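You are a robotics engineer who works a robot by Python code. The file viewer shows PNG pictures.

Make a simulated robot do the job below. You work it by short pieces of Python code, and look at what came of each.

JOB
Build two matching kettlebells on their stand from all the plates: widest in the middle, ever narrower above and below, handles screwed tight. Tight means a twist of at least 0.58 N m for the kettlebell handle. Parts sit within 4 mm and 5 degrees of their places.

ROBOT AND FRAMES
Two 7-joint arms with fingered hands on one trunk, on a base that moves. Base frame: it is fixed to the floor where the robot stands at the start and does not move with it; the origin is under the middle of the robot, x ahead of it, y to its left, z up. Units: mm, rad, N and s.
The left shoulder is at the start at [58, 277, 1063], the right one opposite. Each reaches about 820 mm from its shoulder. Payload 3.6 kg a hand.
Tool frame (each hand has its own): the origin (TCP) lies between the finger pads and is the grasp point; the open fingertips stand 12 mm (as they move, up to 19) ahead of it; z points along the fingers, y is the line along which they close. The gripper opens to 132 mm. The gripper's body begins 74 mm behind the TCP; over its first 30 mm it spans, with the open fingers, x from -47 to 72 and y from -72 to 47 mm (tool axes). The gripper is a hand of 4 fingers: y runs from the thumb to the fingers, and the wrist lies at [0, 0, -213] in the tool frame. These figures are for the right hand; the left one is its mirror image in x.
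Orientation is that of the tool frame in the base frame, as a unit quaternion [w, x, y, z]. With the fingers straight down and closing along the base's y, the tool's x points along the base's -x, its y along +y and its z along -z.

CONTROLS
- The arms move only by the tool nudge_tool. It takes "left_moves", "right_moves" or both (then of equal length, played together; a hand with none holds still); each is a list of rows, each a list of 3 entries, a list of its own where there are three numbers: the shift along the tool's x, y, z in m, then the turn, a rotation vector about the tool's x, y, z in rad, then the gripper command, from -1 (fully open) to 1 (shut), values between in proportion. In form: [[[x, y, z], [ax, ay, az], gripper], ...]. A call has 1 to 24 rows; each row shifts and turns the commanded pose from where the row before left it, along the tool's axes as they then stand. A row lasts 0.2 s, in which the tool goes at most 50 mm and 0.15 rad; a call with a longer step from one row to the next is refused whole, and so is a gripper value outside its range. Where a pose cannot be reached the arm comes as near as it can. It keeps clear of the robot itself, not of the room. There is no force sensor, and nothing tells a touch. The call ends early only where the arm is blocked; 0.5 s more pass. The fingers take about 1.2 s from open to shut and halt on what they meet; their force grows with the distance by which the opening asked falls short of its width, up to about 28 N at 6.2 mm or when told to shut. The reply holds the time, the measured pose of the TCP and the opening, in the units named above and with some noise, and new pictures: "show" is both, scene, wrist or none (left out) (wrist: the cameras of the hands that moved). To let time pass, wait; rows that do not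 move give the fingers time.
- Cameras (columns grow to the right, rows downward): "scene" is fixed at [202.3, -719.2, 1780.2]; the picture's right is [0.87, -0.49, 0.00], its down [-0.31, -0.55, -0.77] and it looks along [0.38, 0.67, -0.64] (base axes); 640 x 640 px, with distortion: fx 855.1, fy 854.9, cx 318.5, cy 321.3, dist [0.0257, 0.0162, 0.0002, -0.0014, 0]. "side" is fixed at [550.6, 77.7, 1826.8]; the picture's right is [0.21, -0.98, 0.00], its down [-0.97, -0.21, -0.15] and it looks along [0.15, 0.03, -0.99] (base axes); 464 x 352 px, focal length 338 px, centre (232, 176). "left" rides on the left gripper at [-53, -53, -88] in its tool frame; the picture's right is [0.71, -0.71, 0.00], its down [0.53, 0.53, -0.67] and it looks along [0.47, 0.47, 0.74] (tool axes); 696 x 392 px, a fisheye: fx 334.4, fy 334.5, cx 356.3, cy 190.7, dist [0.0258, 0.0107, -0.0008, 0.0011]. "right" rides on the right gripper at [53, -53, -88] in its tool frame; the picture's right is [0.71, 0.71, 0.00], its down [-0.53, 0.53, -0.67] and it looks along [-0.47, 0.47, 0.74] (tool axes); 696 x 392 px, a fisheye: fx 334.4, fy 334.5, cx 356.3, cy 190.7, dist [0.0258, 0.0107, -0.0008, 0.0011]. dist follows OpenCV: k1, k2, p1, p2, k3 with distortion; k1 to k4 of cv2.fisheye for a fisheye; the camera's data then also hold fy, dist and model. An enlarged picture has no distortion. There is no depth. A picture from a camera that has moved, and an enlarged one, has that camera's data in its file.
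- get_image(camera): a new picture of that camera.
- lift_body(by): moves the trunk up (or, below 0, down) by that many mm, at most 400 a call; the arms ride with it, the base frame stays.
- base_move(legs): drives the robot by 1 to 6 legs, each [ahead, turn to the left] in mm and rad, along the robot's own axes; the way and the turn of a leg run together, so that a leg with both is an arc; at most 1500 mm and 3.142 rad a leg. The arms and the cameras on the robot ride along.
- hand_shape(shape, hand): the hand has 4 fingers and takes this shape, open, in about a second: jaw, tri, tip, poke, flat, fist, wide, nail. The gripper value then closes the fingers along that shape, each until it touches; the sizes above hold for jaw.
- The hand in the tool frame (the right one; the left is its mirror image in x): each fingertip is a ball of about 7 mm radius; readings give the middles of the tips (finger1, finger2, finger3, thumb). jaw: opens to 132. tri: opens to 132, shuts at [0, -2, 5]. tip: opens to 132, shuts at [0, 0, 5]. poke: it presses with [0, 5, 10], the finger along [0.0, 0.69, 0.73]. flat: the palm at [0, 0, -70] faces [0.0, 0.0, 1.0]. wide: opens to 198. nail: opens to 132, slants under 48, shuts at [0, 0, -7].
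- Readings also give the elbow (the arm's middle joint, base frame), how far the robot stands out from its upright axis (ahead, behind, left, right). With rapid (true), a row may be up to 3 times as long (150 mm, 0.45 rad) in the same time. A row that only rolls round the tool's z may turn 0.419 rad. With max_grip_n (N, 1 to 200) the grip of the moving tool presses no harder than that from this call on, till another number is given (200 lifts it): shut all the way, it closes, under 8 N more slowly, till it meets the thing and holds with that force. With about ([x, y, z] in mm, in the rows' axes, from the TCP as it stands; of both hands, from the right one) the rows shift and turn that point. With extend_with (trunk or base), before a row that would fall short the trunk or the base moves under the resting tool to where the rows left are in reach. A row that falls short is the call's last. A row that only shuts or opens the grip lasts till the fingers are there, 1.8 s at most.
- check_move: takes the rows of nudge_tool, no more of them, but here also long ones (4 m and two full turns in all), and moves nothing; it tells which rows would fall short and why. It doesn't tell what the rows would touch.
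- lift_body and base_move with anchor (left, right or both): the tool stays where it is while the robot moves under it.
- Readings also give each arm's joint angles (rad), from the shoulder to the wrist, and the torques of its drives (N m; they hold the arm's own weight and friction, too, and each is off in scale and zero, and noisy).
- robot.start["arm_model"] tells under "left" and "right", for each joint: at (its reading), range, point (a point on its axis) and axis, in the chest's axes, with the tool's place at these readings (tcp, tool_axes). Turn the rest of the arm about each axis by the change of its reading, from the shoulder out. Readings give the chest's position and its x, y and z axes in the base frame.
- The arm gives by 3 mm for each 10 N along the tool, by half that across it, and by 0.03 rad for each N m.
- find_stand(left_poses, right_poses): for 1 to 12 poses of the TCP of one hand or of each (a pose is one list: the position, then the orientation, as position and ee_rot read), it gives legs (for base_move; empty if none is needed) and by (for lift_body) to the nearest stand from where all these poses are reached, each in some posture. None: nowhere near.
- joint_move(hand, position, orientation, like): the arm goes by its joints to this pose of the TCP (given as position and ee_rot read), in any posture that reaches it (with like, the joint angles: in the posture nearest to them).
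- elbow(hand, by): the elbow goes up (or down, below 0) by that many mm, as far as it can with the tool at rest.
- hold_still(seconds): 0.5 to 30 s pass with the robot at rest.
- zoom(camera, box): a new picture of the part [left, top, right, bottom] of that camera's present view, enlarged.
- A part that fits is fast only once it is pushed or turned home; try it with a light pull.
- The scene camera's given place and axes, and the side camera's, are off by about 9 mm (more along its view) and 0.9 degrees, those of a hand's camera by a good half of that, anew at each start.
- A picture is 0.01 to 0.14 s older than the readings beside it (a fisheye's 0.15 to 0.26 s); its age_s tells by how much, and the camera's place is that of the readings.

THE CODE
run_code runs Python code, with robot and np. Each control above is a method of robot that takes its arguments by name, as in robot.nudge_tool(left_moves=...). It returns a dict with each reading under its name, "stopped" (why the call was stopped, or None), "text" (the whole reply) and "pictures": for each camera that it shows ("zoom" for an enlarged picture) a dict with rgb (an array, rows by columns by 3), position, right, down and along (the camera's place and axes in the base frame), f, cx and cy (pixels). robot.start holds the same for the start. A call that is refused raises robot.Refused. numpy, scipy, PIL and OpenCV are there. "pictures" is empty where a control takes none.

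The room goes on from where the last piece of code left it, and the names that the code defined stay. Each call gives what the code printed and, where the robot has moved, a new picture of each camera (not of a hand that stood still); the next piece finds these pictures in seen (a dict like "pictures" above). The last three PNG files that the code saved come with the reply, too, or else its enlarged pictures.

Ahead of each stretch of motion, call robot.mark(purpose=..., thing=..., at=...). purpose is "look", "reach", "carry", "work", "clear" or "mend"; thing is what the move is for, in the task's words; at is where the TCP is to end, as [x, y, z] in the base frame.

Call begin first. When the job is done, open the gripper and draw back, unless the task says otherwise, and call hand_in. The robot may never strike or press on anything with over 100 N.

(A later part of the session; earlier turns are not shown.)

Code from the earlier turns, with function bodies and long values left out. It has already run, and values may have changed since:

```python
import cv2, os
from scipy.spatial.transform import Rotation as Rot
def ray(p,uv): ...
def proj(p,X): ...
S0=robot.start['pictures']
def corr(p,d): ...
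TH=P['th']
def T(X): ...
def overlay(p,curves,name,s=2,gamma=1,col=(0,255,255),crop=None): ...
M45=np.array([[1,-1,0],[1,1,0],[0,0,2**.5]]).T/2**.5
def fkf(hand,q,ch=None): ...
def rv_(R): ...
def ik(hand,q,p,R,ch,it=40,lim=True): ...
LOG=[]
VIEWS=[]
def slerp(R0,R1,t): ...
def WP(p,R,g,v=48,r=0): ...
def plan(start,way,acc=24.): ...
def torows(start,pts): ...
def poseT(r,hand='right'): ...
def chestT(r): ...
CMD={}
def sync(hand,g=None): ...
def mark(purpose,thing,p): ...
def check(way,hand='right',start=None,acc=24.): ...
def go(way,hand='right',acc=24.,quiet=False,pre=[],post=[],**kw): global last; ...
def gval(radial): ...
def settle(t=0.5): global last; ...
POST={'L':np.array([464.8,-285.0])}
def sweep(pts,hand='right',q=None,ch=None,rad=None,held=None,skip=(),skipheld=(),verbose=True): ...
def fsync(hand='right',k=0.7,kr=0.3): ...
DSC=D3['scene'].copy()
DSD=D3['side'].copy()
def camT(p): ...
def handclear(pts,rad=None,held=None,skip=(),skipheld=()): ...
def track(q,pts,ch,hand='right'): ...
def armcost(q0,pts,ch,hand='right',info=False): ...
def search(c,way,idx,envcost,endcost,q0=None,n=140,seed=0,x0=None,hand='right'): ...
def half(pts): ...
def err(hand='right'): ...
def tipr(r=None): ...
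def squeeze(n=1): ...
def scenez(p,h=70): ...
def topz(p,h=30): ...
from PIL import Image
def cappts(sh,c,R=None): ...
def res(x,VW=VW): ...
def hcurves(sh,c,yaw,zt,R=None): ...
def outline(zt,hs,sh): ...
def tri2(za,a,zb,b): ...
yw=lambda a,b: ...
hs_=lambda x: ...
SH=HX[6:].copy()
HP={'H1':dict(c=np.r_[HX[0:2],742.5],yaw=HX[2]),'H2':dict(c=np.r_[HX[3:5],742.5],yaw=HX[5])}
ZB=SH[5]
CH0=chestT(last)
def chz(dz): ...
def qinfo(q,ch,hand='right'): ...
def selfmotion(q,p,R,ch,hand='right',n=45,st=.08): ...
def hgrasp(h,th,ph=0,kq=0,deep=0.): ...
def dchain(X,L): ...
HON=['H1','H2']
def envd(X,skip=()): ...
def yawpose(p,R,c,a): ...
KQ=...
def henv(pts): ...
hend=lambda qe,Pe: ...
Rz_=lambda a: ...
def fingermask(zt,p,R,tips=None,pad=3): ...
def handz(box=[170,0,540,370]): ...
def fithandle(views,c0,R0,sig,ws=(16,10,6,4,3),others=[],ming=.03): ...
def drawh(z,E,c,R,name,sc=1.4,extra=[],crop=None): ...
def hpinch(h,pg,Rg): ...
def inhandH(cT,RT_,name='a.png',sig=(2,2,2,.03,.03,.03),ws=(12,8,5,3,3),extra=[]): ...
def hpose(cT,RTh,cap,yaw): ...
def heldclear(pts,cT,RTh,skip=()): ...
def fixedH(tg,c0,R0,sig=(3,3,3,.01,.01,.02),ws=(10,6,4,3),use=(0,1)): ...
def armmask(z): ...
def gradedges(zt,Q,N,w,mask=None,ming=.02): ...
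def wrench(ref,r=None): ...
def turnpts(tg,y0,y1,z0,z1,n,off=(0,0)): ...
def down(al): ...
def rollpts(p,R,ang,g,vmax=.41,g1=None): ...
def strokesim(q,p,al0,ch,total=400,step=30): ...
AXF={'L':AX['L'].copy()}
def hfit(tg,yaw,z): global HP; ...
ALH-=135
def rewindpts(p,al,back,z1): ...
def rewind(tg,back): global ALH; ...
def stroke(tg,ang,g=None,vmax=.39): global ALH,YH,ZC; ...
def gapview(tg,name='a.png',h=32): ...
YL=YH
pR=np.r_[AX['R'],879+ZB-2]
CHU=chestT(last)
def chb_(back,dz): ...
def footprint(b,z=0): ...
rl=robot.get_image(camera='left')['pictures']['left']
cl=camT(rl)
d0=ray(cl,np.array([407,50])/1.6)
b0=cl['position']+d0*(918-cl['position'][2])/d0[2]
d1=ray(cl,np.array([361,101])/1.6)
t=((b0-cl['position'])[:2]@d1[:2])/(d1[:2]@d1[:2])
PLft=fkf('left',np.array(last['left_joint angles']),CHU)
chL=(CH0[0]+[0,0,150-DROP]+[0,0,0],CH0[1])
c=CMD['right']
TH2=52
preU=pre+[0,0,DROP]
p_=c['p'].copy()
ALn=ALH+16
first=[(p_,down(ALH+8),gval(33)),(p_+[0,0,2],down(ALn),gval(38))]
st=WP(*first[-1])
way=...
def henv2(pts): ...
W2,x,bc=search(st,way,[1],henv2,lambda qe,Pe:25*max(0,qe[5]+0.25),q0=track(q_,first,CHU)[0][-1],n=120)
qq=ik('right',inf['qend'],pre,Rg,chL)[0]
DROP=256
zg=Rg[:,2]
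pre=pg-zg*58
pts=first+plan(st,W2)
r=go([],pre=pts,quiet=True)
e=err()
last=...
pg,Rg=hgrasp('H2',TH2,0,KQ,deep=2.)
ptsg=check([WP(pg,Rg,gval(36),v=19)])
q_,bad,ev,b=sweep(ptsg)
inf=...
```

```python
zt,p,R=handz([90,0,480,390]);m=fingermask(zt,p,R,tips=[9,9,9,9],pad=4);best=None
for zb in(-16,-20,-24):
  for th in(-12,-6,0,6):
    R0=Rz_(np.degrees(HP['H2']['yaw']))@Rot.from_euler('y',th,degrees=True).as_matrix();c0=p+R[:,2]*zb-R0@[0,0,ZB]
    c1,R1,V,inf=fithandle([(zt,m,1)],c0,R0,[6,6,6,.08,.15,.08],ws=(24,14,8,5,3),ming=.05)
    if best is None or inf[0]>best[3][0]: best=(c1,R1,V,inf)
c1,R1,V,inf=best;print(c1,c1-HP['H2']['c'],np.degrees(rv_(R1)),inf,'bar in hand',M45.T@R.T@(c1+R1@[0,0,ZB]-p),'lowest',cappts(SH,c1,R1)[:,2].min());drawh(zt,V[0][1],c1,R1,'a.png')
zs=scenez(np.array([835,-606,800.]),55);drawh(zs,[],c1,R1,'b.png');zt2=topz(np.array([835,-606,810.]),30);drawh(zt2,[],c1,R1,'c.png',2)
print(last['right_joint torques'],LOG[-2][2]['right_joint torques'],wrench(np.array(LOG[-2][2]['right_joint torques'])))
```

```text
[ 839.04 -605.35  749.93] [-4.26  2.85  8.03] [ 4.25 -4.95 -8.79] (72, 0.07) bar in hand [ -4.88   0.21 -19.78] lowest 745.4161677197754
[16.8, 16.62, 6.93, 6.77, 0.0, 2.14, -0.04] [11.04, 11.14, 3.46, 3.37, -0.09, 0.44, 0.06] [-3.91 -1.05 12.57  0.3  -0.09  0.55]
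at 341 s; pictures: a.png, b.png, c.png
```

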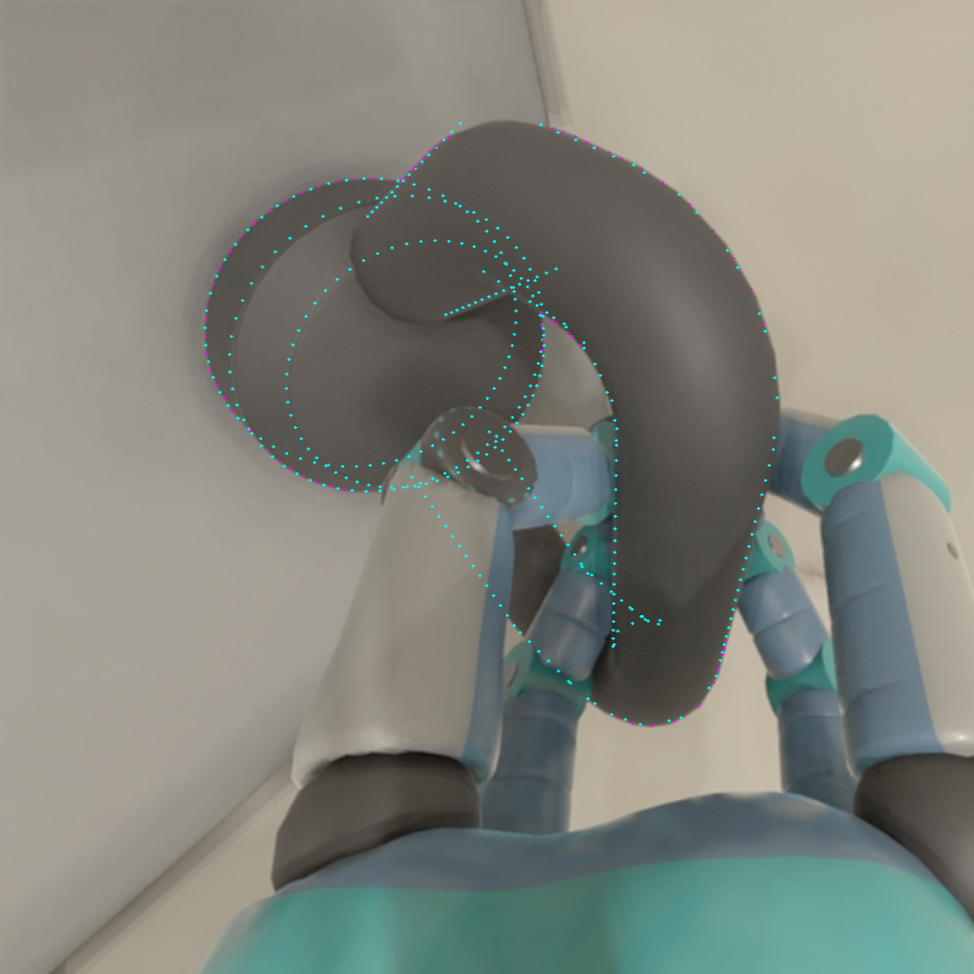

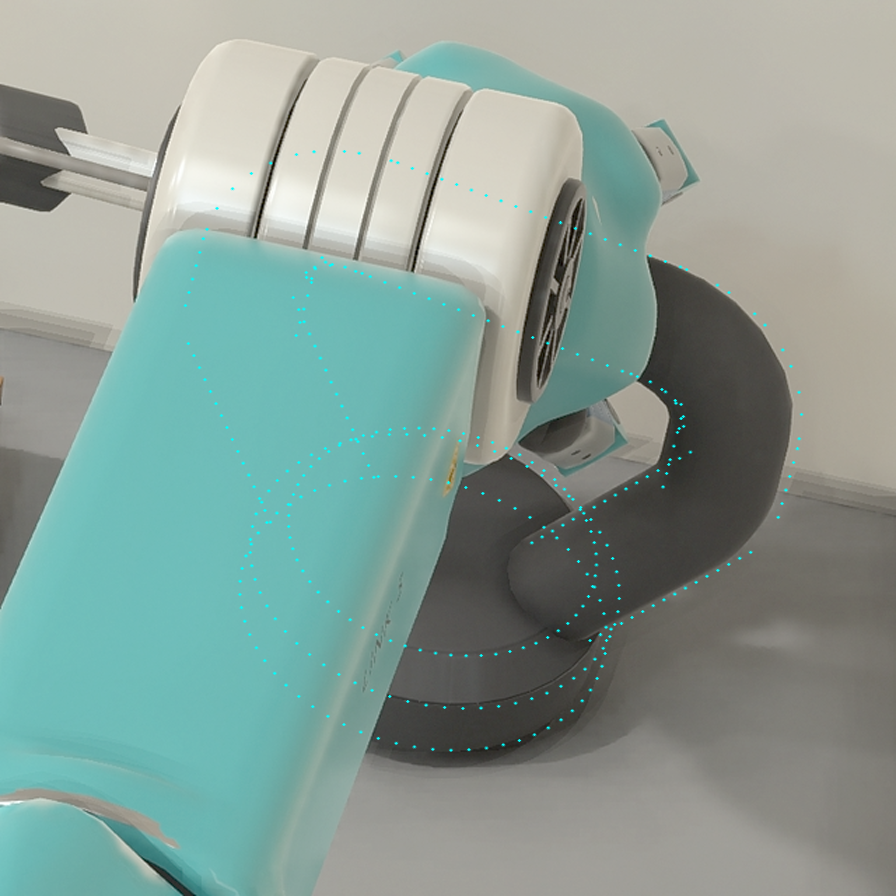

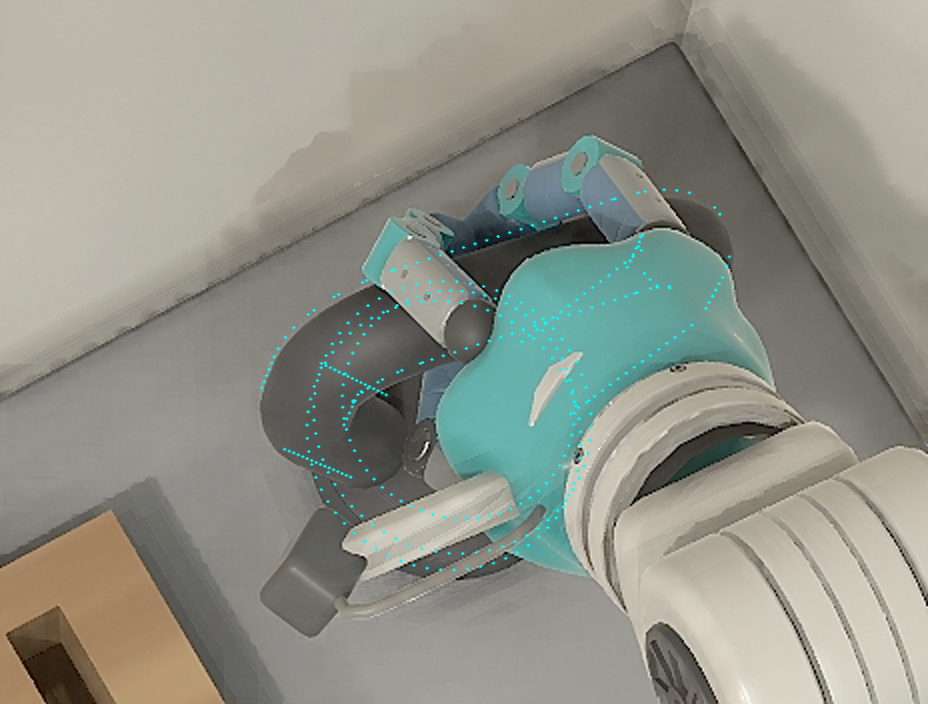

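```python
c=CMD['right'];mark('mend','kettlebell handle',c['p'])
r=go([],pre=[(c['p'],c['R'],gval(x)) for x in(11,15,19,23,27,32,38)],quiet=True);settle();print(tipr(),err(),last['right_joint torques'])
zt,p,R=handz([90,0,480,390]);m=fingermask(zt,p,R,pad=4);best=None
for du in(-8,-4,0):
    c1,R1,V,inf=fithandle([(zt,m,1)],HP['H2']['c']+[du,2,0],Rz_(-7),[8,8,2,.01,.01,.1],ws=(24,14,8,5,3),ming=.05)
    if best is None or inf[0]>best[3][0]: best=(c1,R1,V,inf)
c1,R1,V,inf=best;print(c1,c1-HP['H2']['c'],np.degrees(rv_(R1)),inf,'bar in hand',M45.T@R.T@(c1+R1@[0,0,ZB]-p));drawh(zt,V[0][1],c1,R1,'a.png')
zs=scenez(np.array([835,-606,800.]),55);zt2=topz(np.array([835,-606,810.]),30);c3,R3,V3,inf=fithandle([(zs,armmask(zs),1),(zt2,armmask(zt2),1)],c1,R1,[5,5,2,.005,.005,.05],ws=(14,8,5,3));print('fixed',c3,np.degrees(rv_(R3)),inf);drawh(zs,V3[0][1],c3,R3,'b.png');drawh(zt2,V3[1][1],c3,R3,'c.png',2)
```

```text
rows 7 err [-0.68  1.17 -0.18] [-0.16 -0.14 -0.26]
[37.4 36.2 37.8 37.5] [-0.89  1.09 -0.58] [10.62, 11.27, 3.56, 3.28, 0.04, 0.53, 0.04]
[ 826.98 -612.83  740.26] [-16.33  -4.64  -1.64] [ -0.    -0.03 -11.5 ] (96, 0.09) bar in hand [ -5.32 -10.   -12.62]
fixed [ 824.89 -610.25  741.8 ] [ -0.01   0.01 -11.08] (112, 0.12)
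at 344 s; pictures: scene, right, side, a.png, b.png, c.png
```

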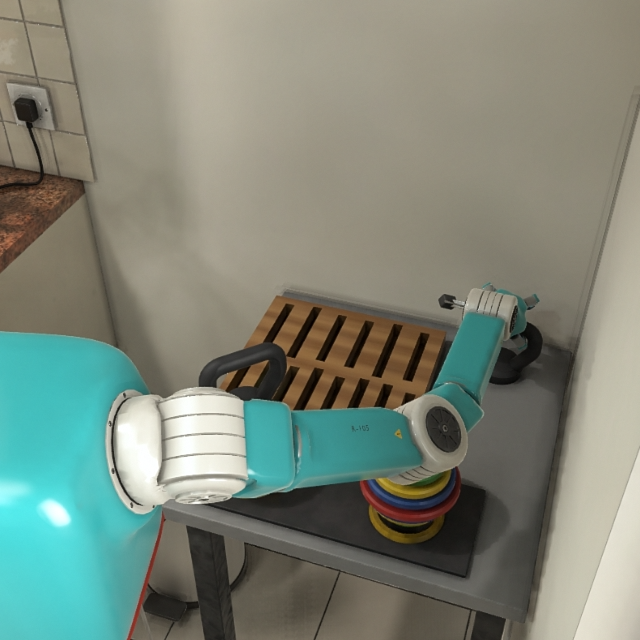

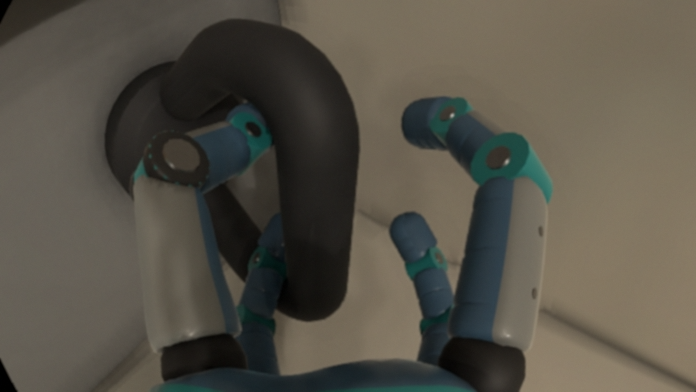

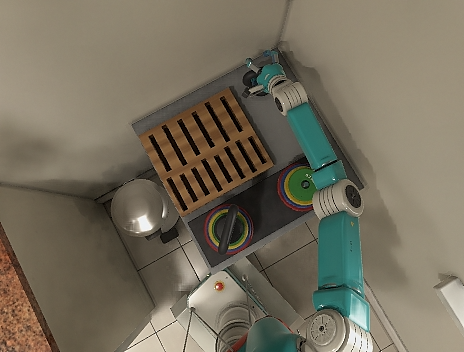

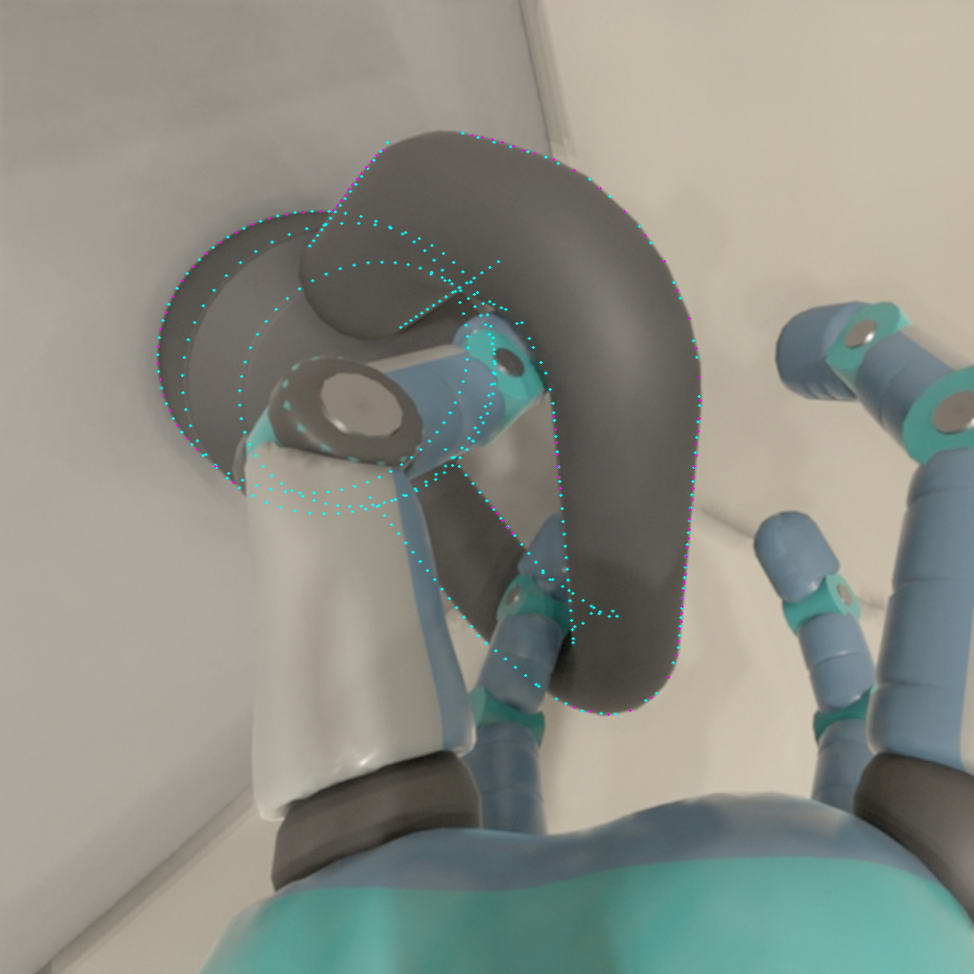

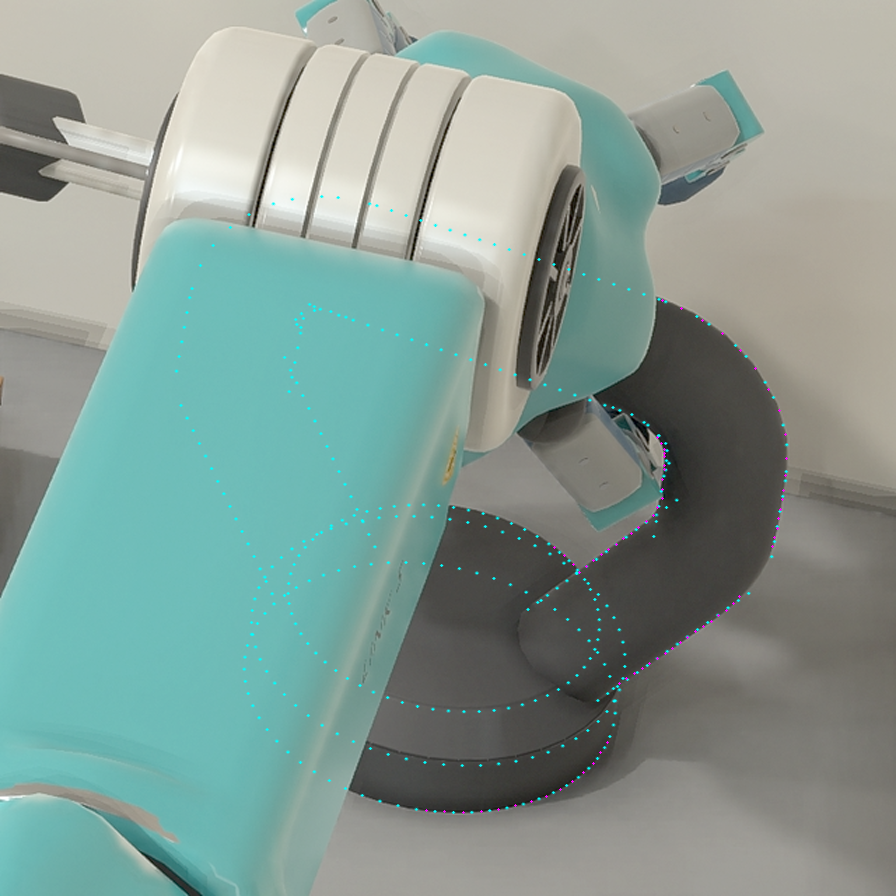

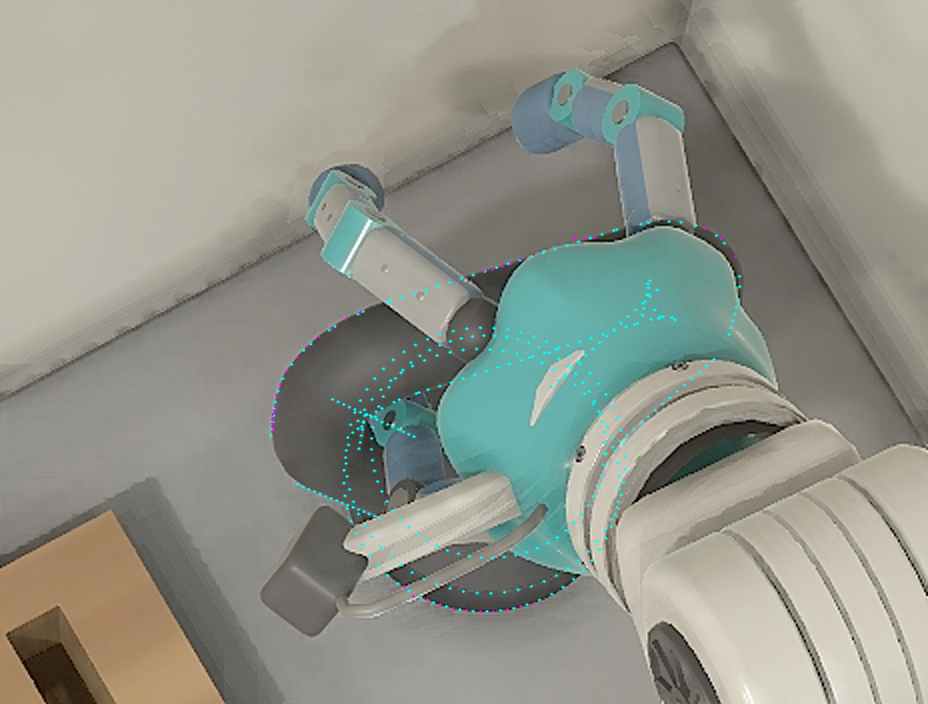

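```python
HP['H2']=dict(c=np.array([826.6,-612.,740.8]),yaw=np.radians(-11.3));pg,Rg=hgrasp('H2',50,0,KQ,deep=-3.);c=CMD['right'];e=err();c['p']=c['p']+e*.6
sv=(c['R']@M45)[:,1];way=[WP(c['p']-sv*7-c['R'][:,2]*3,slerp(c['R'],Rg,.4),gval(38),v=12,r=4),WP(pg,Rg,gval(37),v=12)];pts=check(way);print([round(handclear([x])['H2'],1) for x in pts]);sweep(pts)
mark('mend','kettlebell handle',pg);r=go(way,quiet=True);settle();zt,p,R=handz([90,0,480,390]);c1,R1,V,inf=fithandle([(zt,fingermask(zt,p,R,pad=4),1)],HP['H2']['c'],Rz_(-11.3),[4,4,2,.01,.01,.05],ws=(16,10,6,4,3),ming=.05)
print(c1,np.degrees(rv_(R1)),inf,'bar in hand',M45.T@R.T@(c1+R1@[0,0,ZB]-p),err());drawh(zt,V[0][1],c1,R1,'a.png')
```

```text
4 rows: every row is in reach
[np.float64(-0.2), np.float64(2.4), np.float64(6.5), np.float64(6.7)]
  sweep bad 0 elbow edge v -630 end elbow [ 375. -561.  983.] jmargin 0.89 4 hand-H2:-0@0 arm-postR:46@1 hand-back:53@0 arm-stackR:58@1 hand-table:71@1 hand-rack:75@1
   rows 4 err [-2.03  0.85  0.06] [-0.2  -0.01 -0.37]
[ 829.94 -610.89  740.66] [  0.1   -0.02 -11.37] (148, 0.1) bar in hand [-0.82  0.43  4.95] [-1.27  0.05 -0.54]
at 346 s; pictures: scene, right, side, a.png
```

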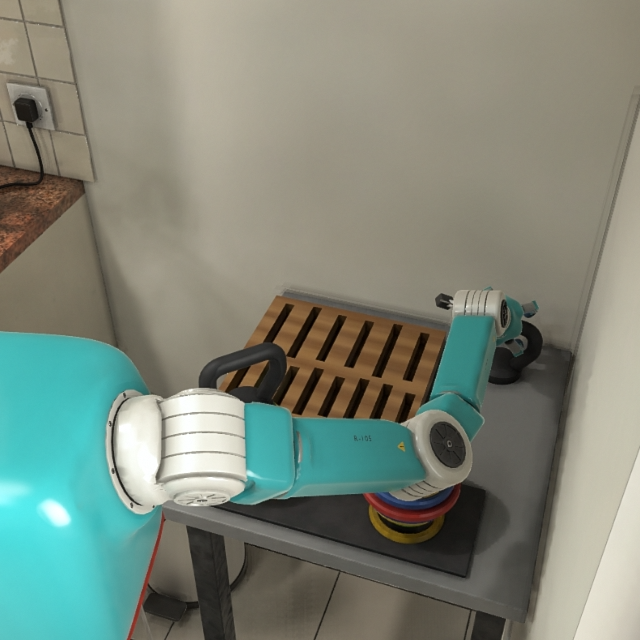

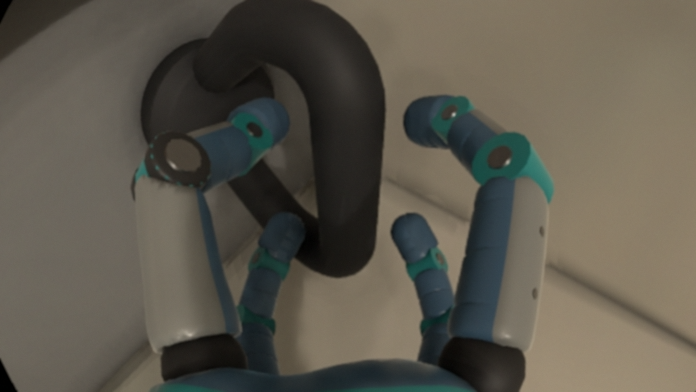

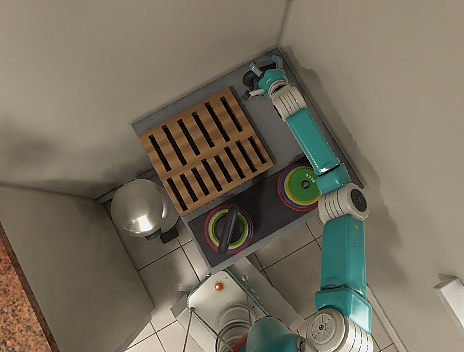

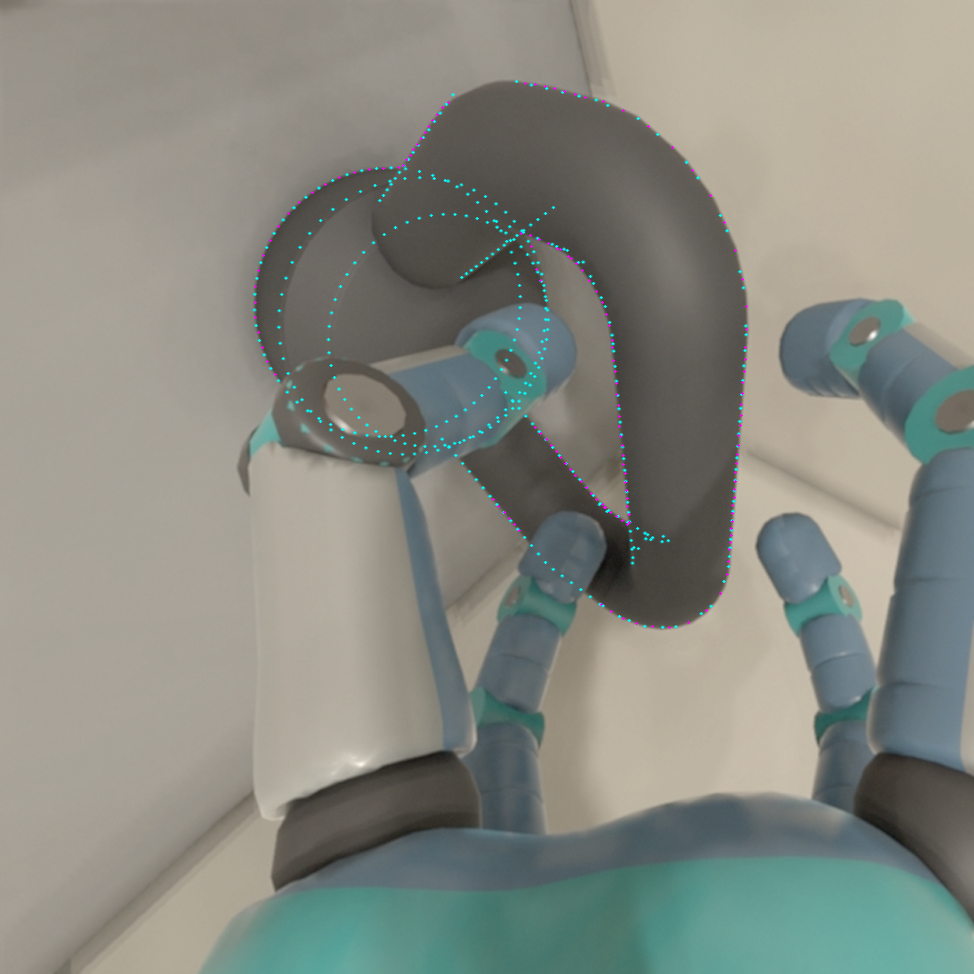

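```python
c=CMD['right'];p_=c['p']+c['R'][:,2]*1.5;r=go([],pre=[(p_,c['R'],gval(31)),(p_,c['R'],1.)],quiet=True);squeeze();print(last['right_fingertips'],last['right_joint torques'],err());TQ0=np.array(last['right_joint torques'])
zt,p,R=handz([90,0,480,390]);c1,R1,V,inf=fithandle([(zt,fingermask(zt,p,R,pad=3),1)],c1,R1,[4,4,3,.03,.03,.05],ws=(16,10,6,4,3),ming=.05)
print(c1,np.degrees(rv_(R1)),inf,'bar in hand',M45.T@R.T@(c1+R1@[0,0,ZB]-p));drawh(zt,V[0][1],c1,R1,'a.png');cT0,RT0=R.T@(c1-p),R.T@R1;print(M45.T@cT0)
```

```text
rows 2 err [-0.74  0.95 -1.67] [ 0.01  0.11 -0.  ]
   t 348.4 [22.  20.5 21.  21.2] 35.1 [4.2, 3.9, 4.4, 4.3]
[[22.0, -0.5, 4.2], [-0.8, 20.5, 3.9], [-21.0, -0.7, 4.4], [0.0, -21.2, 4.3]] [11.28, 12.5, 4.41, 4.32, -0.11, 0.54, -0.04] [-0.74  0.95 -1.67]
[ 826.51 -612.11  740.91] [  0.13  -0.06 -11.49] (88, 0.08) bar in hand [-1.71  0.54 -0.06]
[ -1.42 -81.07  68.84]
at 348 s; pictures: scene, right, side, a.png
```

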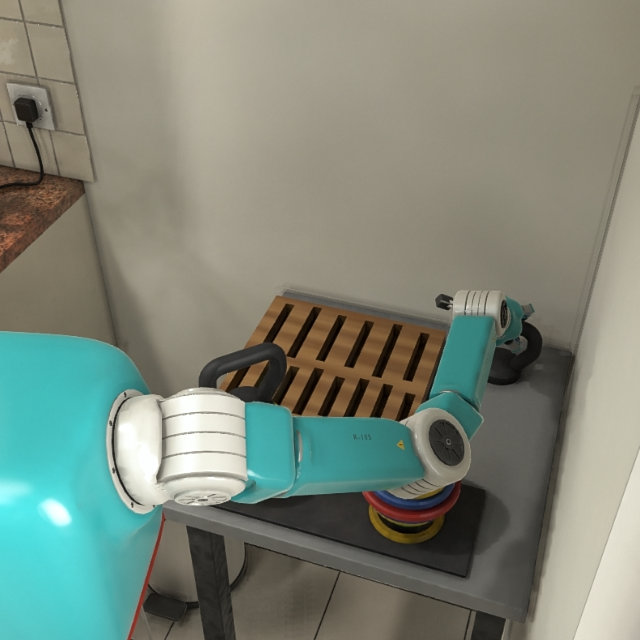

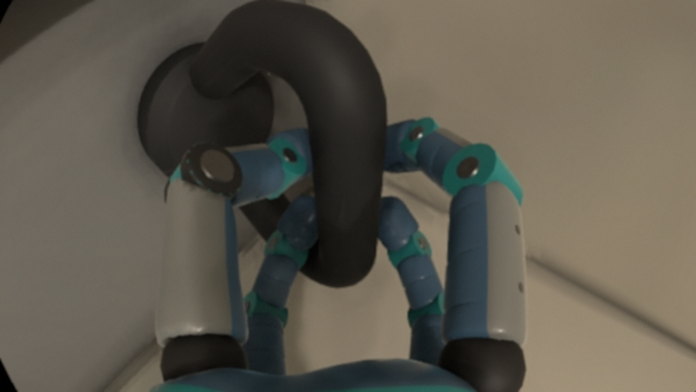

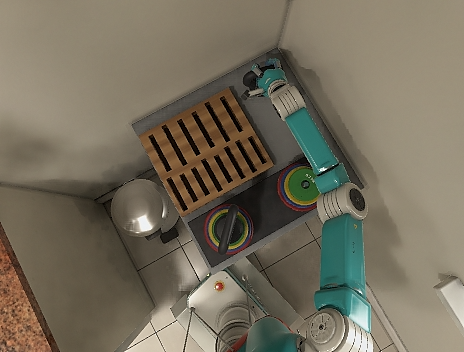

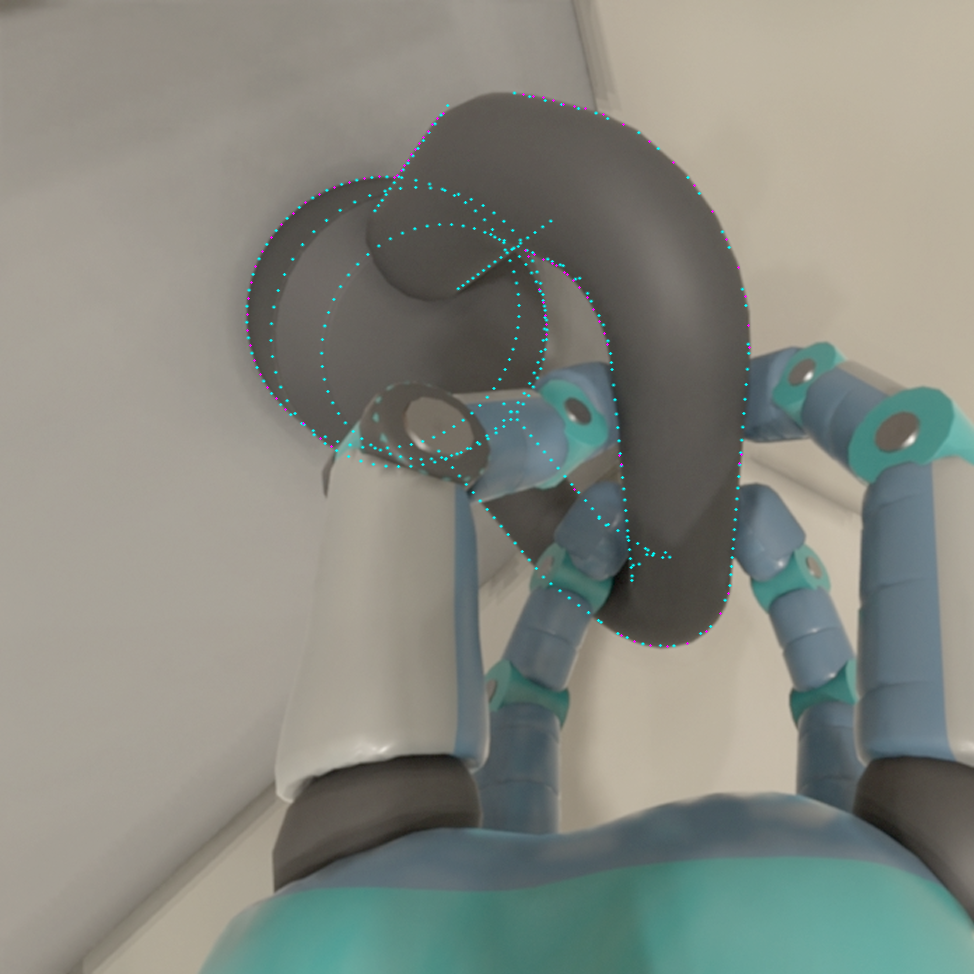

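```python
def inhandH(cT,RT_,name='a.png',sig=(2,2,2,.03,.03,.03),ws=(12,8,5,3,3),extra=[],box=[90,0,480,390]):
    zt,p,R=handz(box);c1,R1,V,inf=fithandle([(zt,fingermask(zt,p,R),1)],p+R@cT,R@RT_,list(sig),ws=ws,ming=.05);drawh(zt,V[0][1],c1,R1,name,extra=extra)
    print('  cap',c1,'tilt',np.degrees(R1[:2,2]),'yaw',round(np.degrees(np.arctan2(R1[1,0],R1[0,0])),1),inf,'bar in hand',M45.T@R.T@(c1+R1@[0,0,ZB]-p),'cap in hand',M45.T@R.T@(c1-p),'tips',tipr())
    return R.T@(c1-p),R.T@R1,p,R
HON.remove('H2');mark('carry','kettlebell handle',np.r_[POST['R'],987]);c=CMD['right']
r=go([WP(c['p']+[0,0,14],c['R'],1,v=10)],quiet=True);settle();print(wrench(TQ0),err())
cT,RTh,p,R=inhandH(cT0,RT0)
if np.linalg.norm(cT-cT0)<3 and tipr().min()>17:
    cb=dict(CMD['right']);last=robot.lift_body(by=DROP+4);p_a,R_a=poseT(last);CMD['right']['p']=0.5*(cb['p']+[0,0,DROP+4])+0.5*p_a;print(last['stopped'],p_a,err(),chestT(last)[0],last['right_joint angles'],last['trunk travel left (down, up)'],tipr())
```

```text
rows 2 err [ 0.31  0.02 -0.57] [ 0.01  0.11 -0.  ]
[ 4.07 -1.21  7.33  0.08  0.14 -0.01] [ 0.93  1.48 -0.47]
  cap [ 828.07 -613.12  755.51] tilt [-0.45 -0.07] yaw -11.4 (84, 0.08) bar in hand [-1.75  0.37 -0.2 ] cap in hand [ -1.38 -80.81  69.22] tips [22.  20.5 21.  21.2]
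None [ 826.29 -610.73 1121.  ] [ 0.41  0.52 -0.79] [  77.3  -106.99 1391.8 ] [0.534, 0.763, 0.206, 1.035, 0.475, -0.915, 0.894] [-669.0, 7.0] [20.8 20.5 21.  21.2]
at 354 s; pictures: scene, right, left, side, a.png
```

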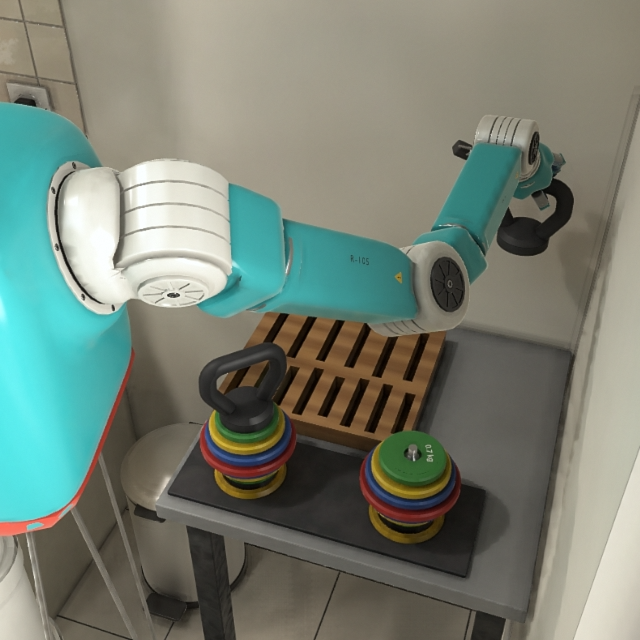

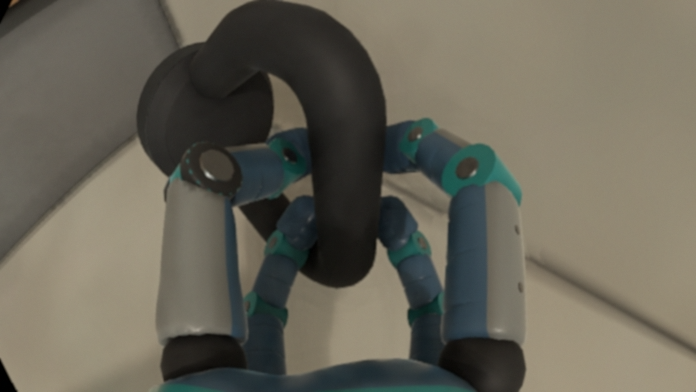

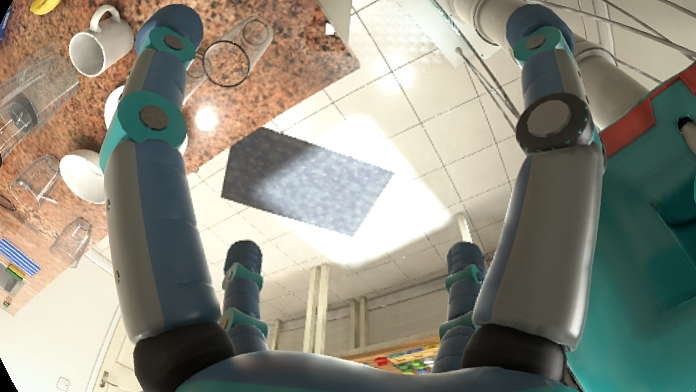

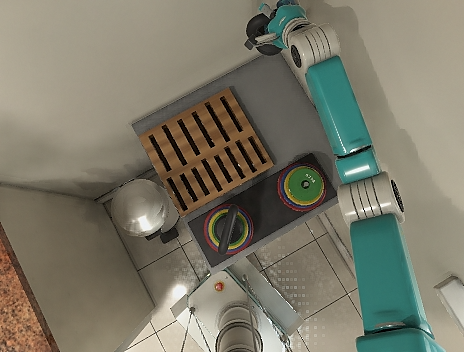

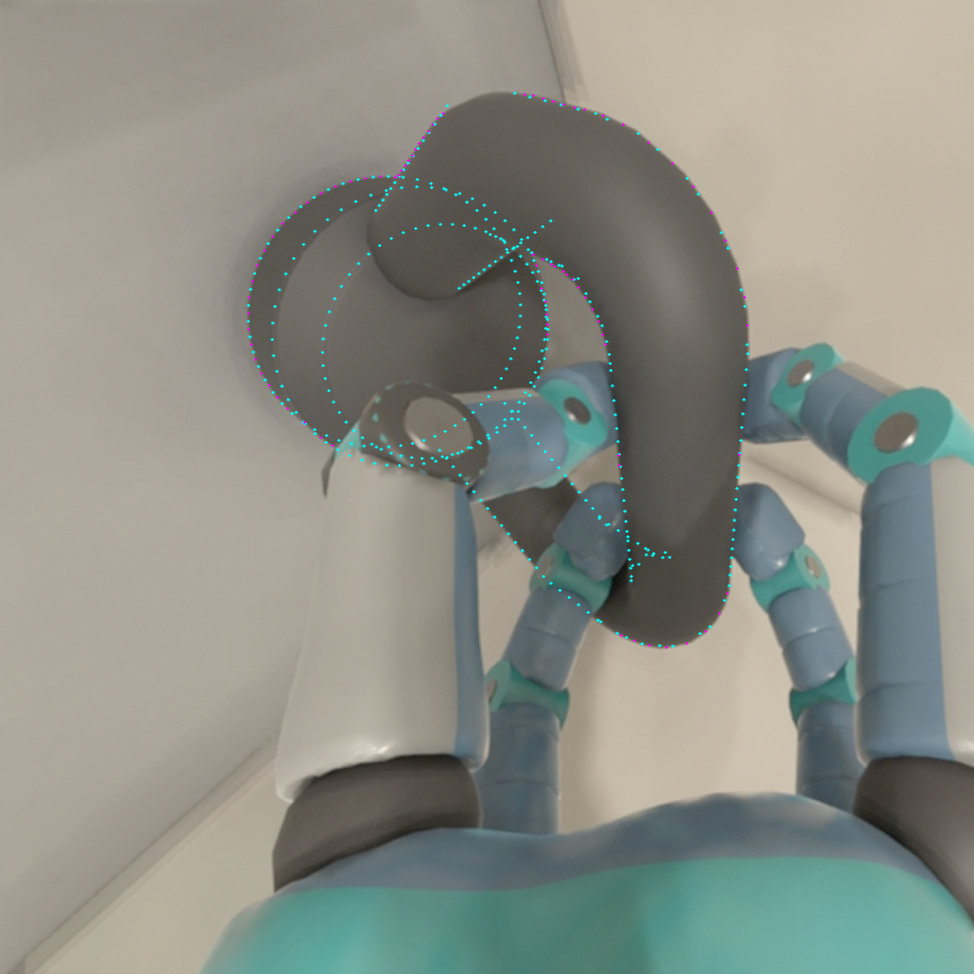

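```python
CHU=chestT(last);x_,y_,h_=last['robot x, y, heading'];cen=T(np.array([x_,y_,0.]));psi=h_-TH
def moved(a,th):
    piv=cen+40*np.array([np.cos(psi),np.sin(psi),0]);d=a*np.sinc(th/2/np.pi)*np.array([np.cos(psi+th/2),np.sin(psi+th/2),0]);Rz=Rz_(np.degrees(th));return (lambda p:piv+d+Rz@(p-piv)),Rz
q_=np.array(last['right_joint angles']);c=CMD['right']
def simR(ch,c,q,y0,turn,verbose=True):
    pL,RL=hpose(cT,RTh,np.r_[POST['R'],902],y0);way=[WP(pL+[22,-4,30],slerp(c['R'],RL,.93),1,v=44,r=35),WP(pL,RL,1,v=20)];pts=plan(c,way);i1=armcost(q,pts,ch,info=True)
    p2=[(*hpose(cT,RTh,np.r_[POST['R'],880],y0-a),1.) for a in np.arange(0,turn+1,8.)];i2=armcost(i1['qend'],p2,ch,info=True);hc=handclear(p2,rad=21)
    if verbose: print(' carry',len(pts),i1,'\n turn',i2,{k:round(v) for k,v in hc.items() if v<90})
    return way,p2,i2
for a,th in((-190,.10),(-170,0.05)):
    f,Rz=moved(a,th);ch=(f(CHU[0]),Rz@CHU[1]);c2=WP(f(c['p']),Rz@c['R'],1);print('==',a,th,'tcp',c2['p'],'centre',f(cen),'shoulder',fkf('right',q_,ch)[2][1])
    q,ok,_=ik('right',[.2,.67,.0,1.5,.72,-1.6,-.57],pR,down(180),ch,lim=False,it=100);print(' worst edge',round(min(qinfo(qq,ch)[1] for qq in selfmotion(q,pR,down(180),ch))),q)
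    for y0,turn in((25,80),(5,64)): simR(ch,c2,q_,y0,turn)
```

```text
== -190 0.1 tcp [ 692.16 -592.84 1121.79] centre [-104.64 -163.45    0.  ] shoulder [  19.07 -421.47 1395.61]
 worst edge -701 [ 0.27  0.75  0.04  1.36  0.72 -1.69 -0.54]
 carry 8 {'margin': array([0.89, 1.09, 2.29, 0.77, 1.86, 1.06, 2.13]), 'edge': -703, 'torso': 149, 'arm': 245, 'dqmax': np.float64(0.17), 'qend': array([-0.26,  0.69,  0.25,  1.73,  1.  , -0.77,  0.42]), 'elbow': array([  29., -634., 1159.])} 
 turn {'margin': array([0.9 , 0.26, 2.01, 0.66, 1.85, 0.84, 1.35]), 'edge': -696, 'torso': 10, 'arm': 142, 'dqmax': np.float64(0.24), 'qend': array([ 0.23, -0.15,  0.55,  1.66, -0.87, -1.17,  1.65]), 'elbow': array([  88., -361., 1095.])} {'wall': 81, 'postR': 75, 'stackR': 89}
 carry 8 {'margin': array([0.91, 0.93, 2.3 , 0.64, 2.38, 1.02, 2.01]), 'edge': -667, 'torso': 128, 'arm': 245, 'dqmax': np.float64(0.19), 'qend': array([-0.24,  0.53,  0.24,  1.87,  0.44, -0.86,  0.97]), 'elbow': array([  18., -596., 1130.])} 
 turn {'margin': array([0.91, 0.34, 2.11, 0.67, 2.  , 0.72, 1.21]), 'edge': -656, 'torso': 28, 'arm': 134, 'dqmax': np.float64(0.2), 'qend': array([ 0.22, -0.06,  0.45,  1.62, -0.86, -1.28,  1.79]), 'elbow': array([  95., -383., 1093.])} {'postR': 75, 'stackR': 89}
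== -170 0.05 tcp [ 686.97 -620.36 1121.79] centre [ -87.37 -151.68    0.  ] shoulder [  23.29 -415.56 1395.61]
 worst edge -699 [ 0.28  0.74  0.01  1.37  0.72 -1.7  -0.55]
 carry 9 {'margin': array([0.91, 1.09, 2.31, 0.77, 1.84, 1.06, 2.13]), 'edge': -696, 'torso': 149, 'arm': 245, 'dqmax': np.float64(0.15), 'qend': array([-0.24,  0.69,  0.22,  1.73,  1.02, -0.78,  0.38]), 'elbow': array([  28., -627., 1158.])} 
 turn {'margin': array([0.92, 0.23, 2.04, 0.65, 1.83, 0.85, 1.38]), 'edge': -689, 'torso': 5, 'arm': 142, 'dqmax': np.float64(0.24), 'qend': array([ 0.22, -0.17,  0.53,  1.67, -0.87, -1.15,  1.62]), 'elbow': array([  89., -353., 1095.])} {'wall': 81, 'postR': 75, 'stackR': 89}
 carry 9 {'margin': array([0.92, 0.94, 2.32, 0.64, 2.37, 1.02, 2.03]), 'edge': -662, 'torso': 128, 'arm': 245, 'dqmax': np.float64(0.16), 'qend': array([-0.23,  0.54,  0.21,  1.87,  0.46, -0.86,  0.94]), 'elbow': array([  17., -590., 1130.])} 
 turn {'margin': array([0.92, 0.31, 2.14, 0.66, 2.  , 0.74, 1.24]), 'edge': -650, 'torso': 22, 'arm': 134, 'dqmax': np.float64(0.2), 'qend': array([ 0.21, -0.09,  0.43,  1.63, -0.86, -1.27,  1.76]), 'elbow': array([  95., -375., 1093.])} {'postR': 75, 'stackR': 89}
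at 354 s; pictures: none, as the robot has not moved
```

```python
zw=camT(corr(robot.zoom(camera='side',box=[384,250,464,352])['pictures']['zoom'],DSD));Image.fromarray(cv2.resize(zw['rgb'],None,fx=2,fy=2,interpolation=cv2.INTER_CUBIC)).save('a.png');print(zw['rgb'].shape)
s=camT(corr(S0['side'],DSD))
for px in((436,285),(452,277),(463,285),(463,325)):
    d=ray(s,px);print(px,[(s['position']+d*(v-s['position'][1])/d[1]).round() for v in(-737,-700)])
cands=[]
for i,(r,pic) in enumerate(VIEWS):
    pc_=camT(pic);P=np.array([[20,-737,900.],[20,-737,1100.]]);d=(P-pc_['position'])@pc_['along']
    if (d>50).all():
        uv=proj(pc_,P)
        if ((uv[:,0]>20)&(uv[:,0]<676)&(uv[:,1]>5)&(uv[:,1]<380)).all(): cands.append((i,uv.round().tolist()))
print(cands)
```

```text
(352, 464, 3)
(436, 285) [array([  21., -737.,  785.]), array([  59., -700.,  873.])]
(452, 277) [array([  66., -737.,  899.]), array([ 100., -700.,  977.])]
(463, 285) [array([  48., -737.,  927.]), array([  84., -700., 1003.])]
(463, 325) [array([-104., -737.,  796.]), array([ -56., -700.,  883.])]
[]
at 354 s; pictures: a.png
```

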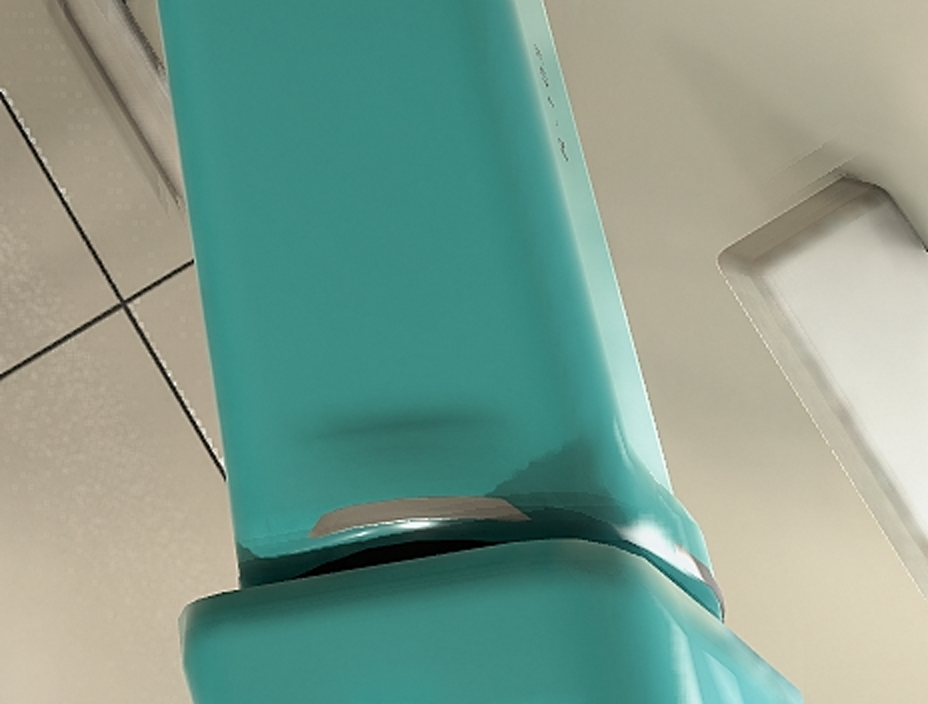

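```python
sc=camT(corr(robot.get_image(camera='scene')['pictures']['scene'],DSC))
G=np.array([[u,v,z] for u in(-40,20,80) for v in(-737,-675) for z in np.arange(1060,1240,20.)]);print(proj(sc,G)[::9].round())
overlay(sc,[G,np.linspace([66,-737,900],[66,-737,1500],30)],'a.png',1.5,1,col=(255,0,255))
```

```text
[[529. 843.]
 [447. 813.]
 [539. 763.]
 [462. 736.]
 [548. 693.]
 [476. 670.]]
at 354 s; pictures: a.png
```

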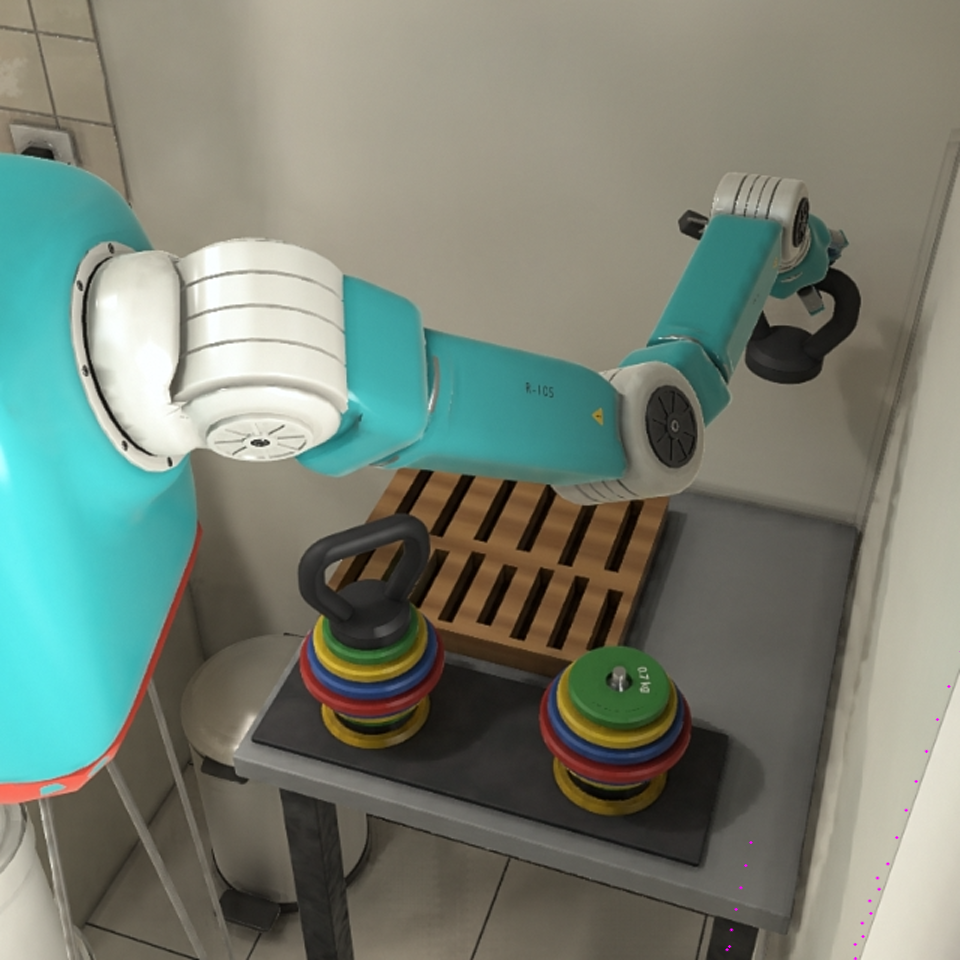

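```python
mark('carry','kettlebell handle',np.r_[POST['R'],987]);last=robot.base_move(legs=[[-185,0.10]]);sync('right');print(last['stopped'],last['robot x, y, heading'],poseT(last)[0],chestT(last)[0],tipr(),last['clock'])
settle();fsync('right',.5,.5);cT,RTh,p,R=inhandH(cT,RTh);ch=chestT(last);q_=np.array(last['right_joint angles'])
q,ok,_=ik('right',[.2,.67,.0,1.5,.72,-1.6,-.57],pR,down(180),ch,lim=False,it=100);print(' worst edge',round(min(qinfo(qq,ch)[1] for qq in selfmotion(q,pR,down(180),ch))),q)
WC,p2,i2=simR(ch,CMD['right'],q_,3,60);pts=check(WC);sweep(pts,rad=21);print(heldclear(half(pts),cT,RTh))
```

```text
None [28.8, -192.4, 1.071] [ 699.52 -586.34 1121.  ] [ -99.74 -164.77 1391.3 ] [20.8 20.5 21.  21.2] 356.0
  cap [ 697.09 -588.47 1015.1 ] tilt [-0.07 -0.15] yaw -5.3 (88, 0.11) bar in hand [-1.78  0.25 -0.51] cap in hand [ -1.42 -81.44  68.29] tips [20.8 20.5 21.  21.2]
 worst edge -703 [ 0.25  0.76  0.05  1.38  0.73 -1.7  -0.53]
 carry 9 {'margin': array([0.9 , 0.91, 2.29, 0.62, 2.39, 1.01, 1.97]), 'edge': -664, 'torso': 124, 'arm': 244, 'dqmax': np.float64(0.17), 'qend': array([-0.25,  0.51,  0.24,  1.88,  0.38, -0.87,  1.01]), 'elbow': array([  17., -591., 1127.])} 
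 turn {'margin': array([0.9 , 0.35, 2.14, 0.65, 2.08, 0.78, 1.3 ]), 'edge': -651, 'torso': 32, 'arm': 145, 'dqmax': np.float64(0.19), 'qend': array([ 0.15, -0.05,  0.43,  1.68, -0.78, -1.23,  1.7 ]), 'elbow': array([  81., -392., 1088.])} {'postR': 75, 'stackR': 89}
9 rows: every row is in reach
  sweep bad 0 elbow edge v -664 end elbow [  17. -591. 1127.] jmargin 0.63 4 hand-postR:97@8 arm-wall:97@5 hand-stackR:111@8 hand-wall:112@0 hand-H1:170@8 hand-stackL:208@8
{'postR': 12, 'stackR': 27, 'wall': 87, 'H1': 140}
at 357 s; pictures: scene, right, left, side, a.png
```

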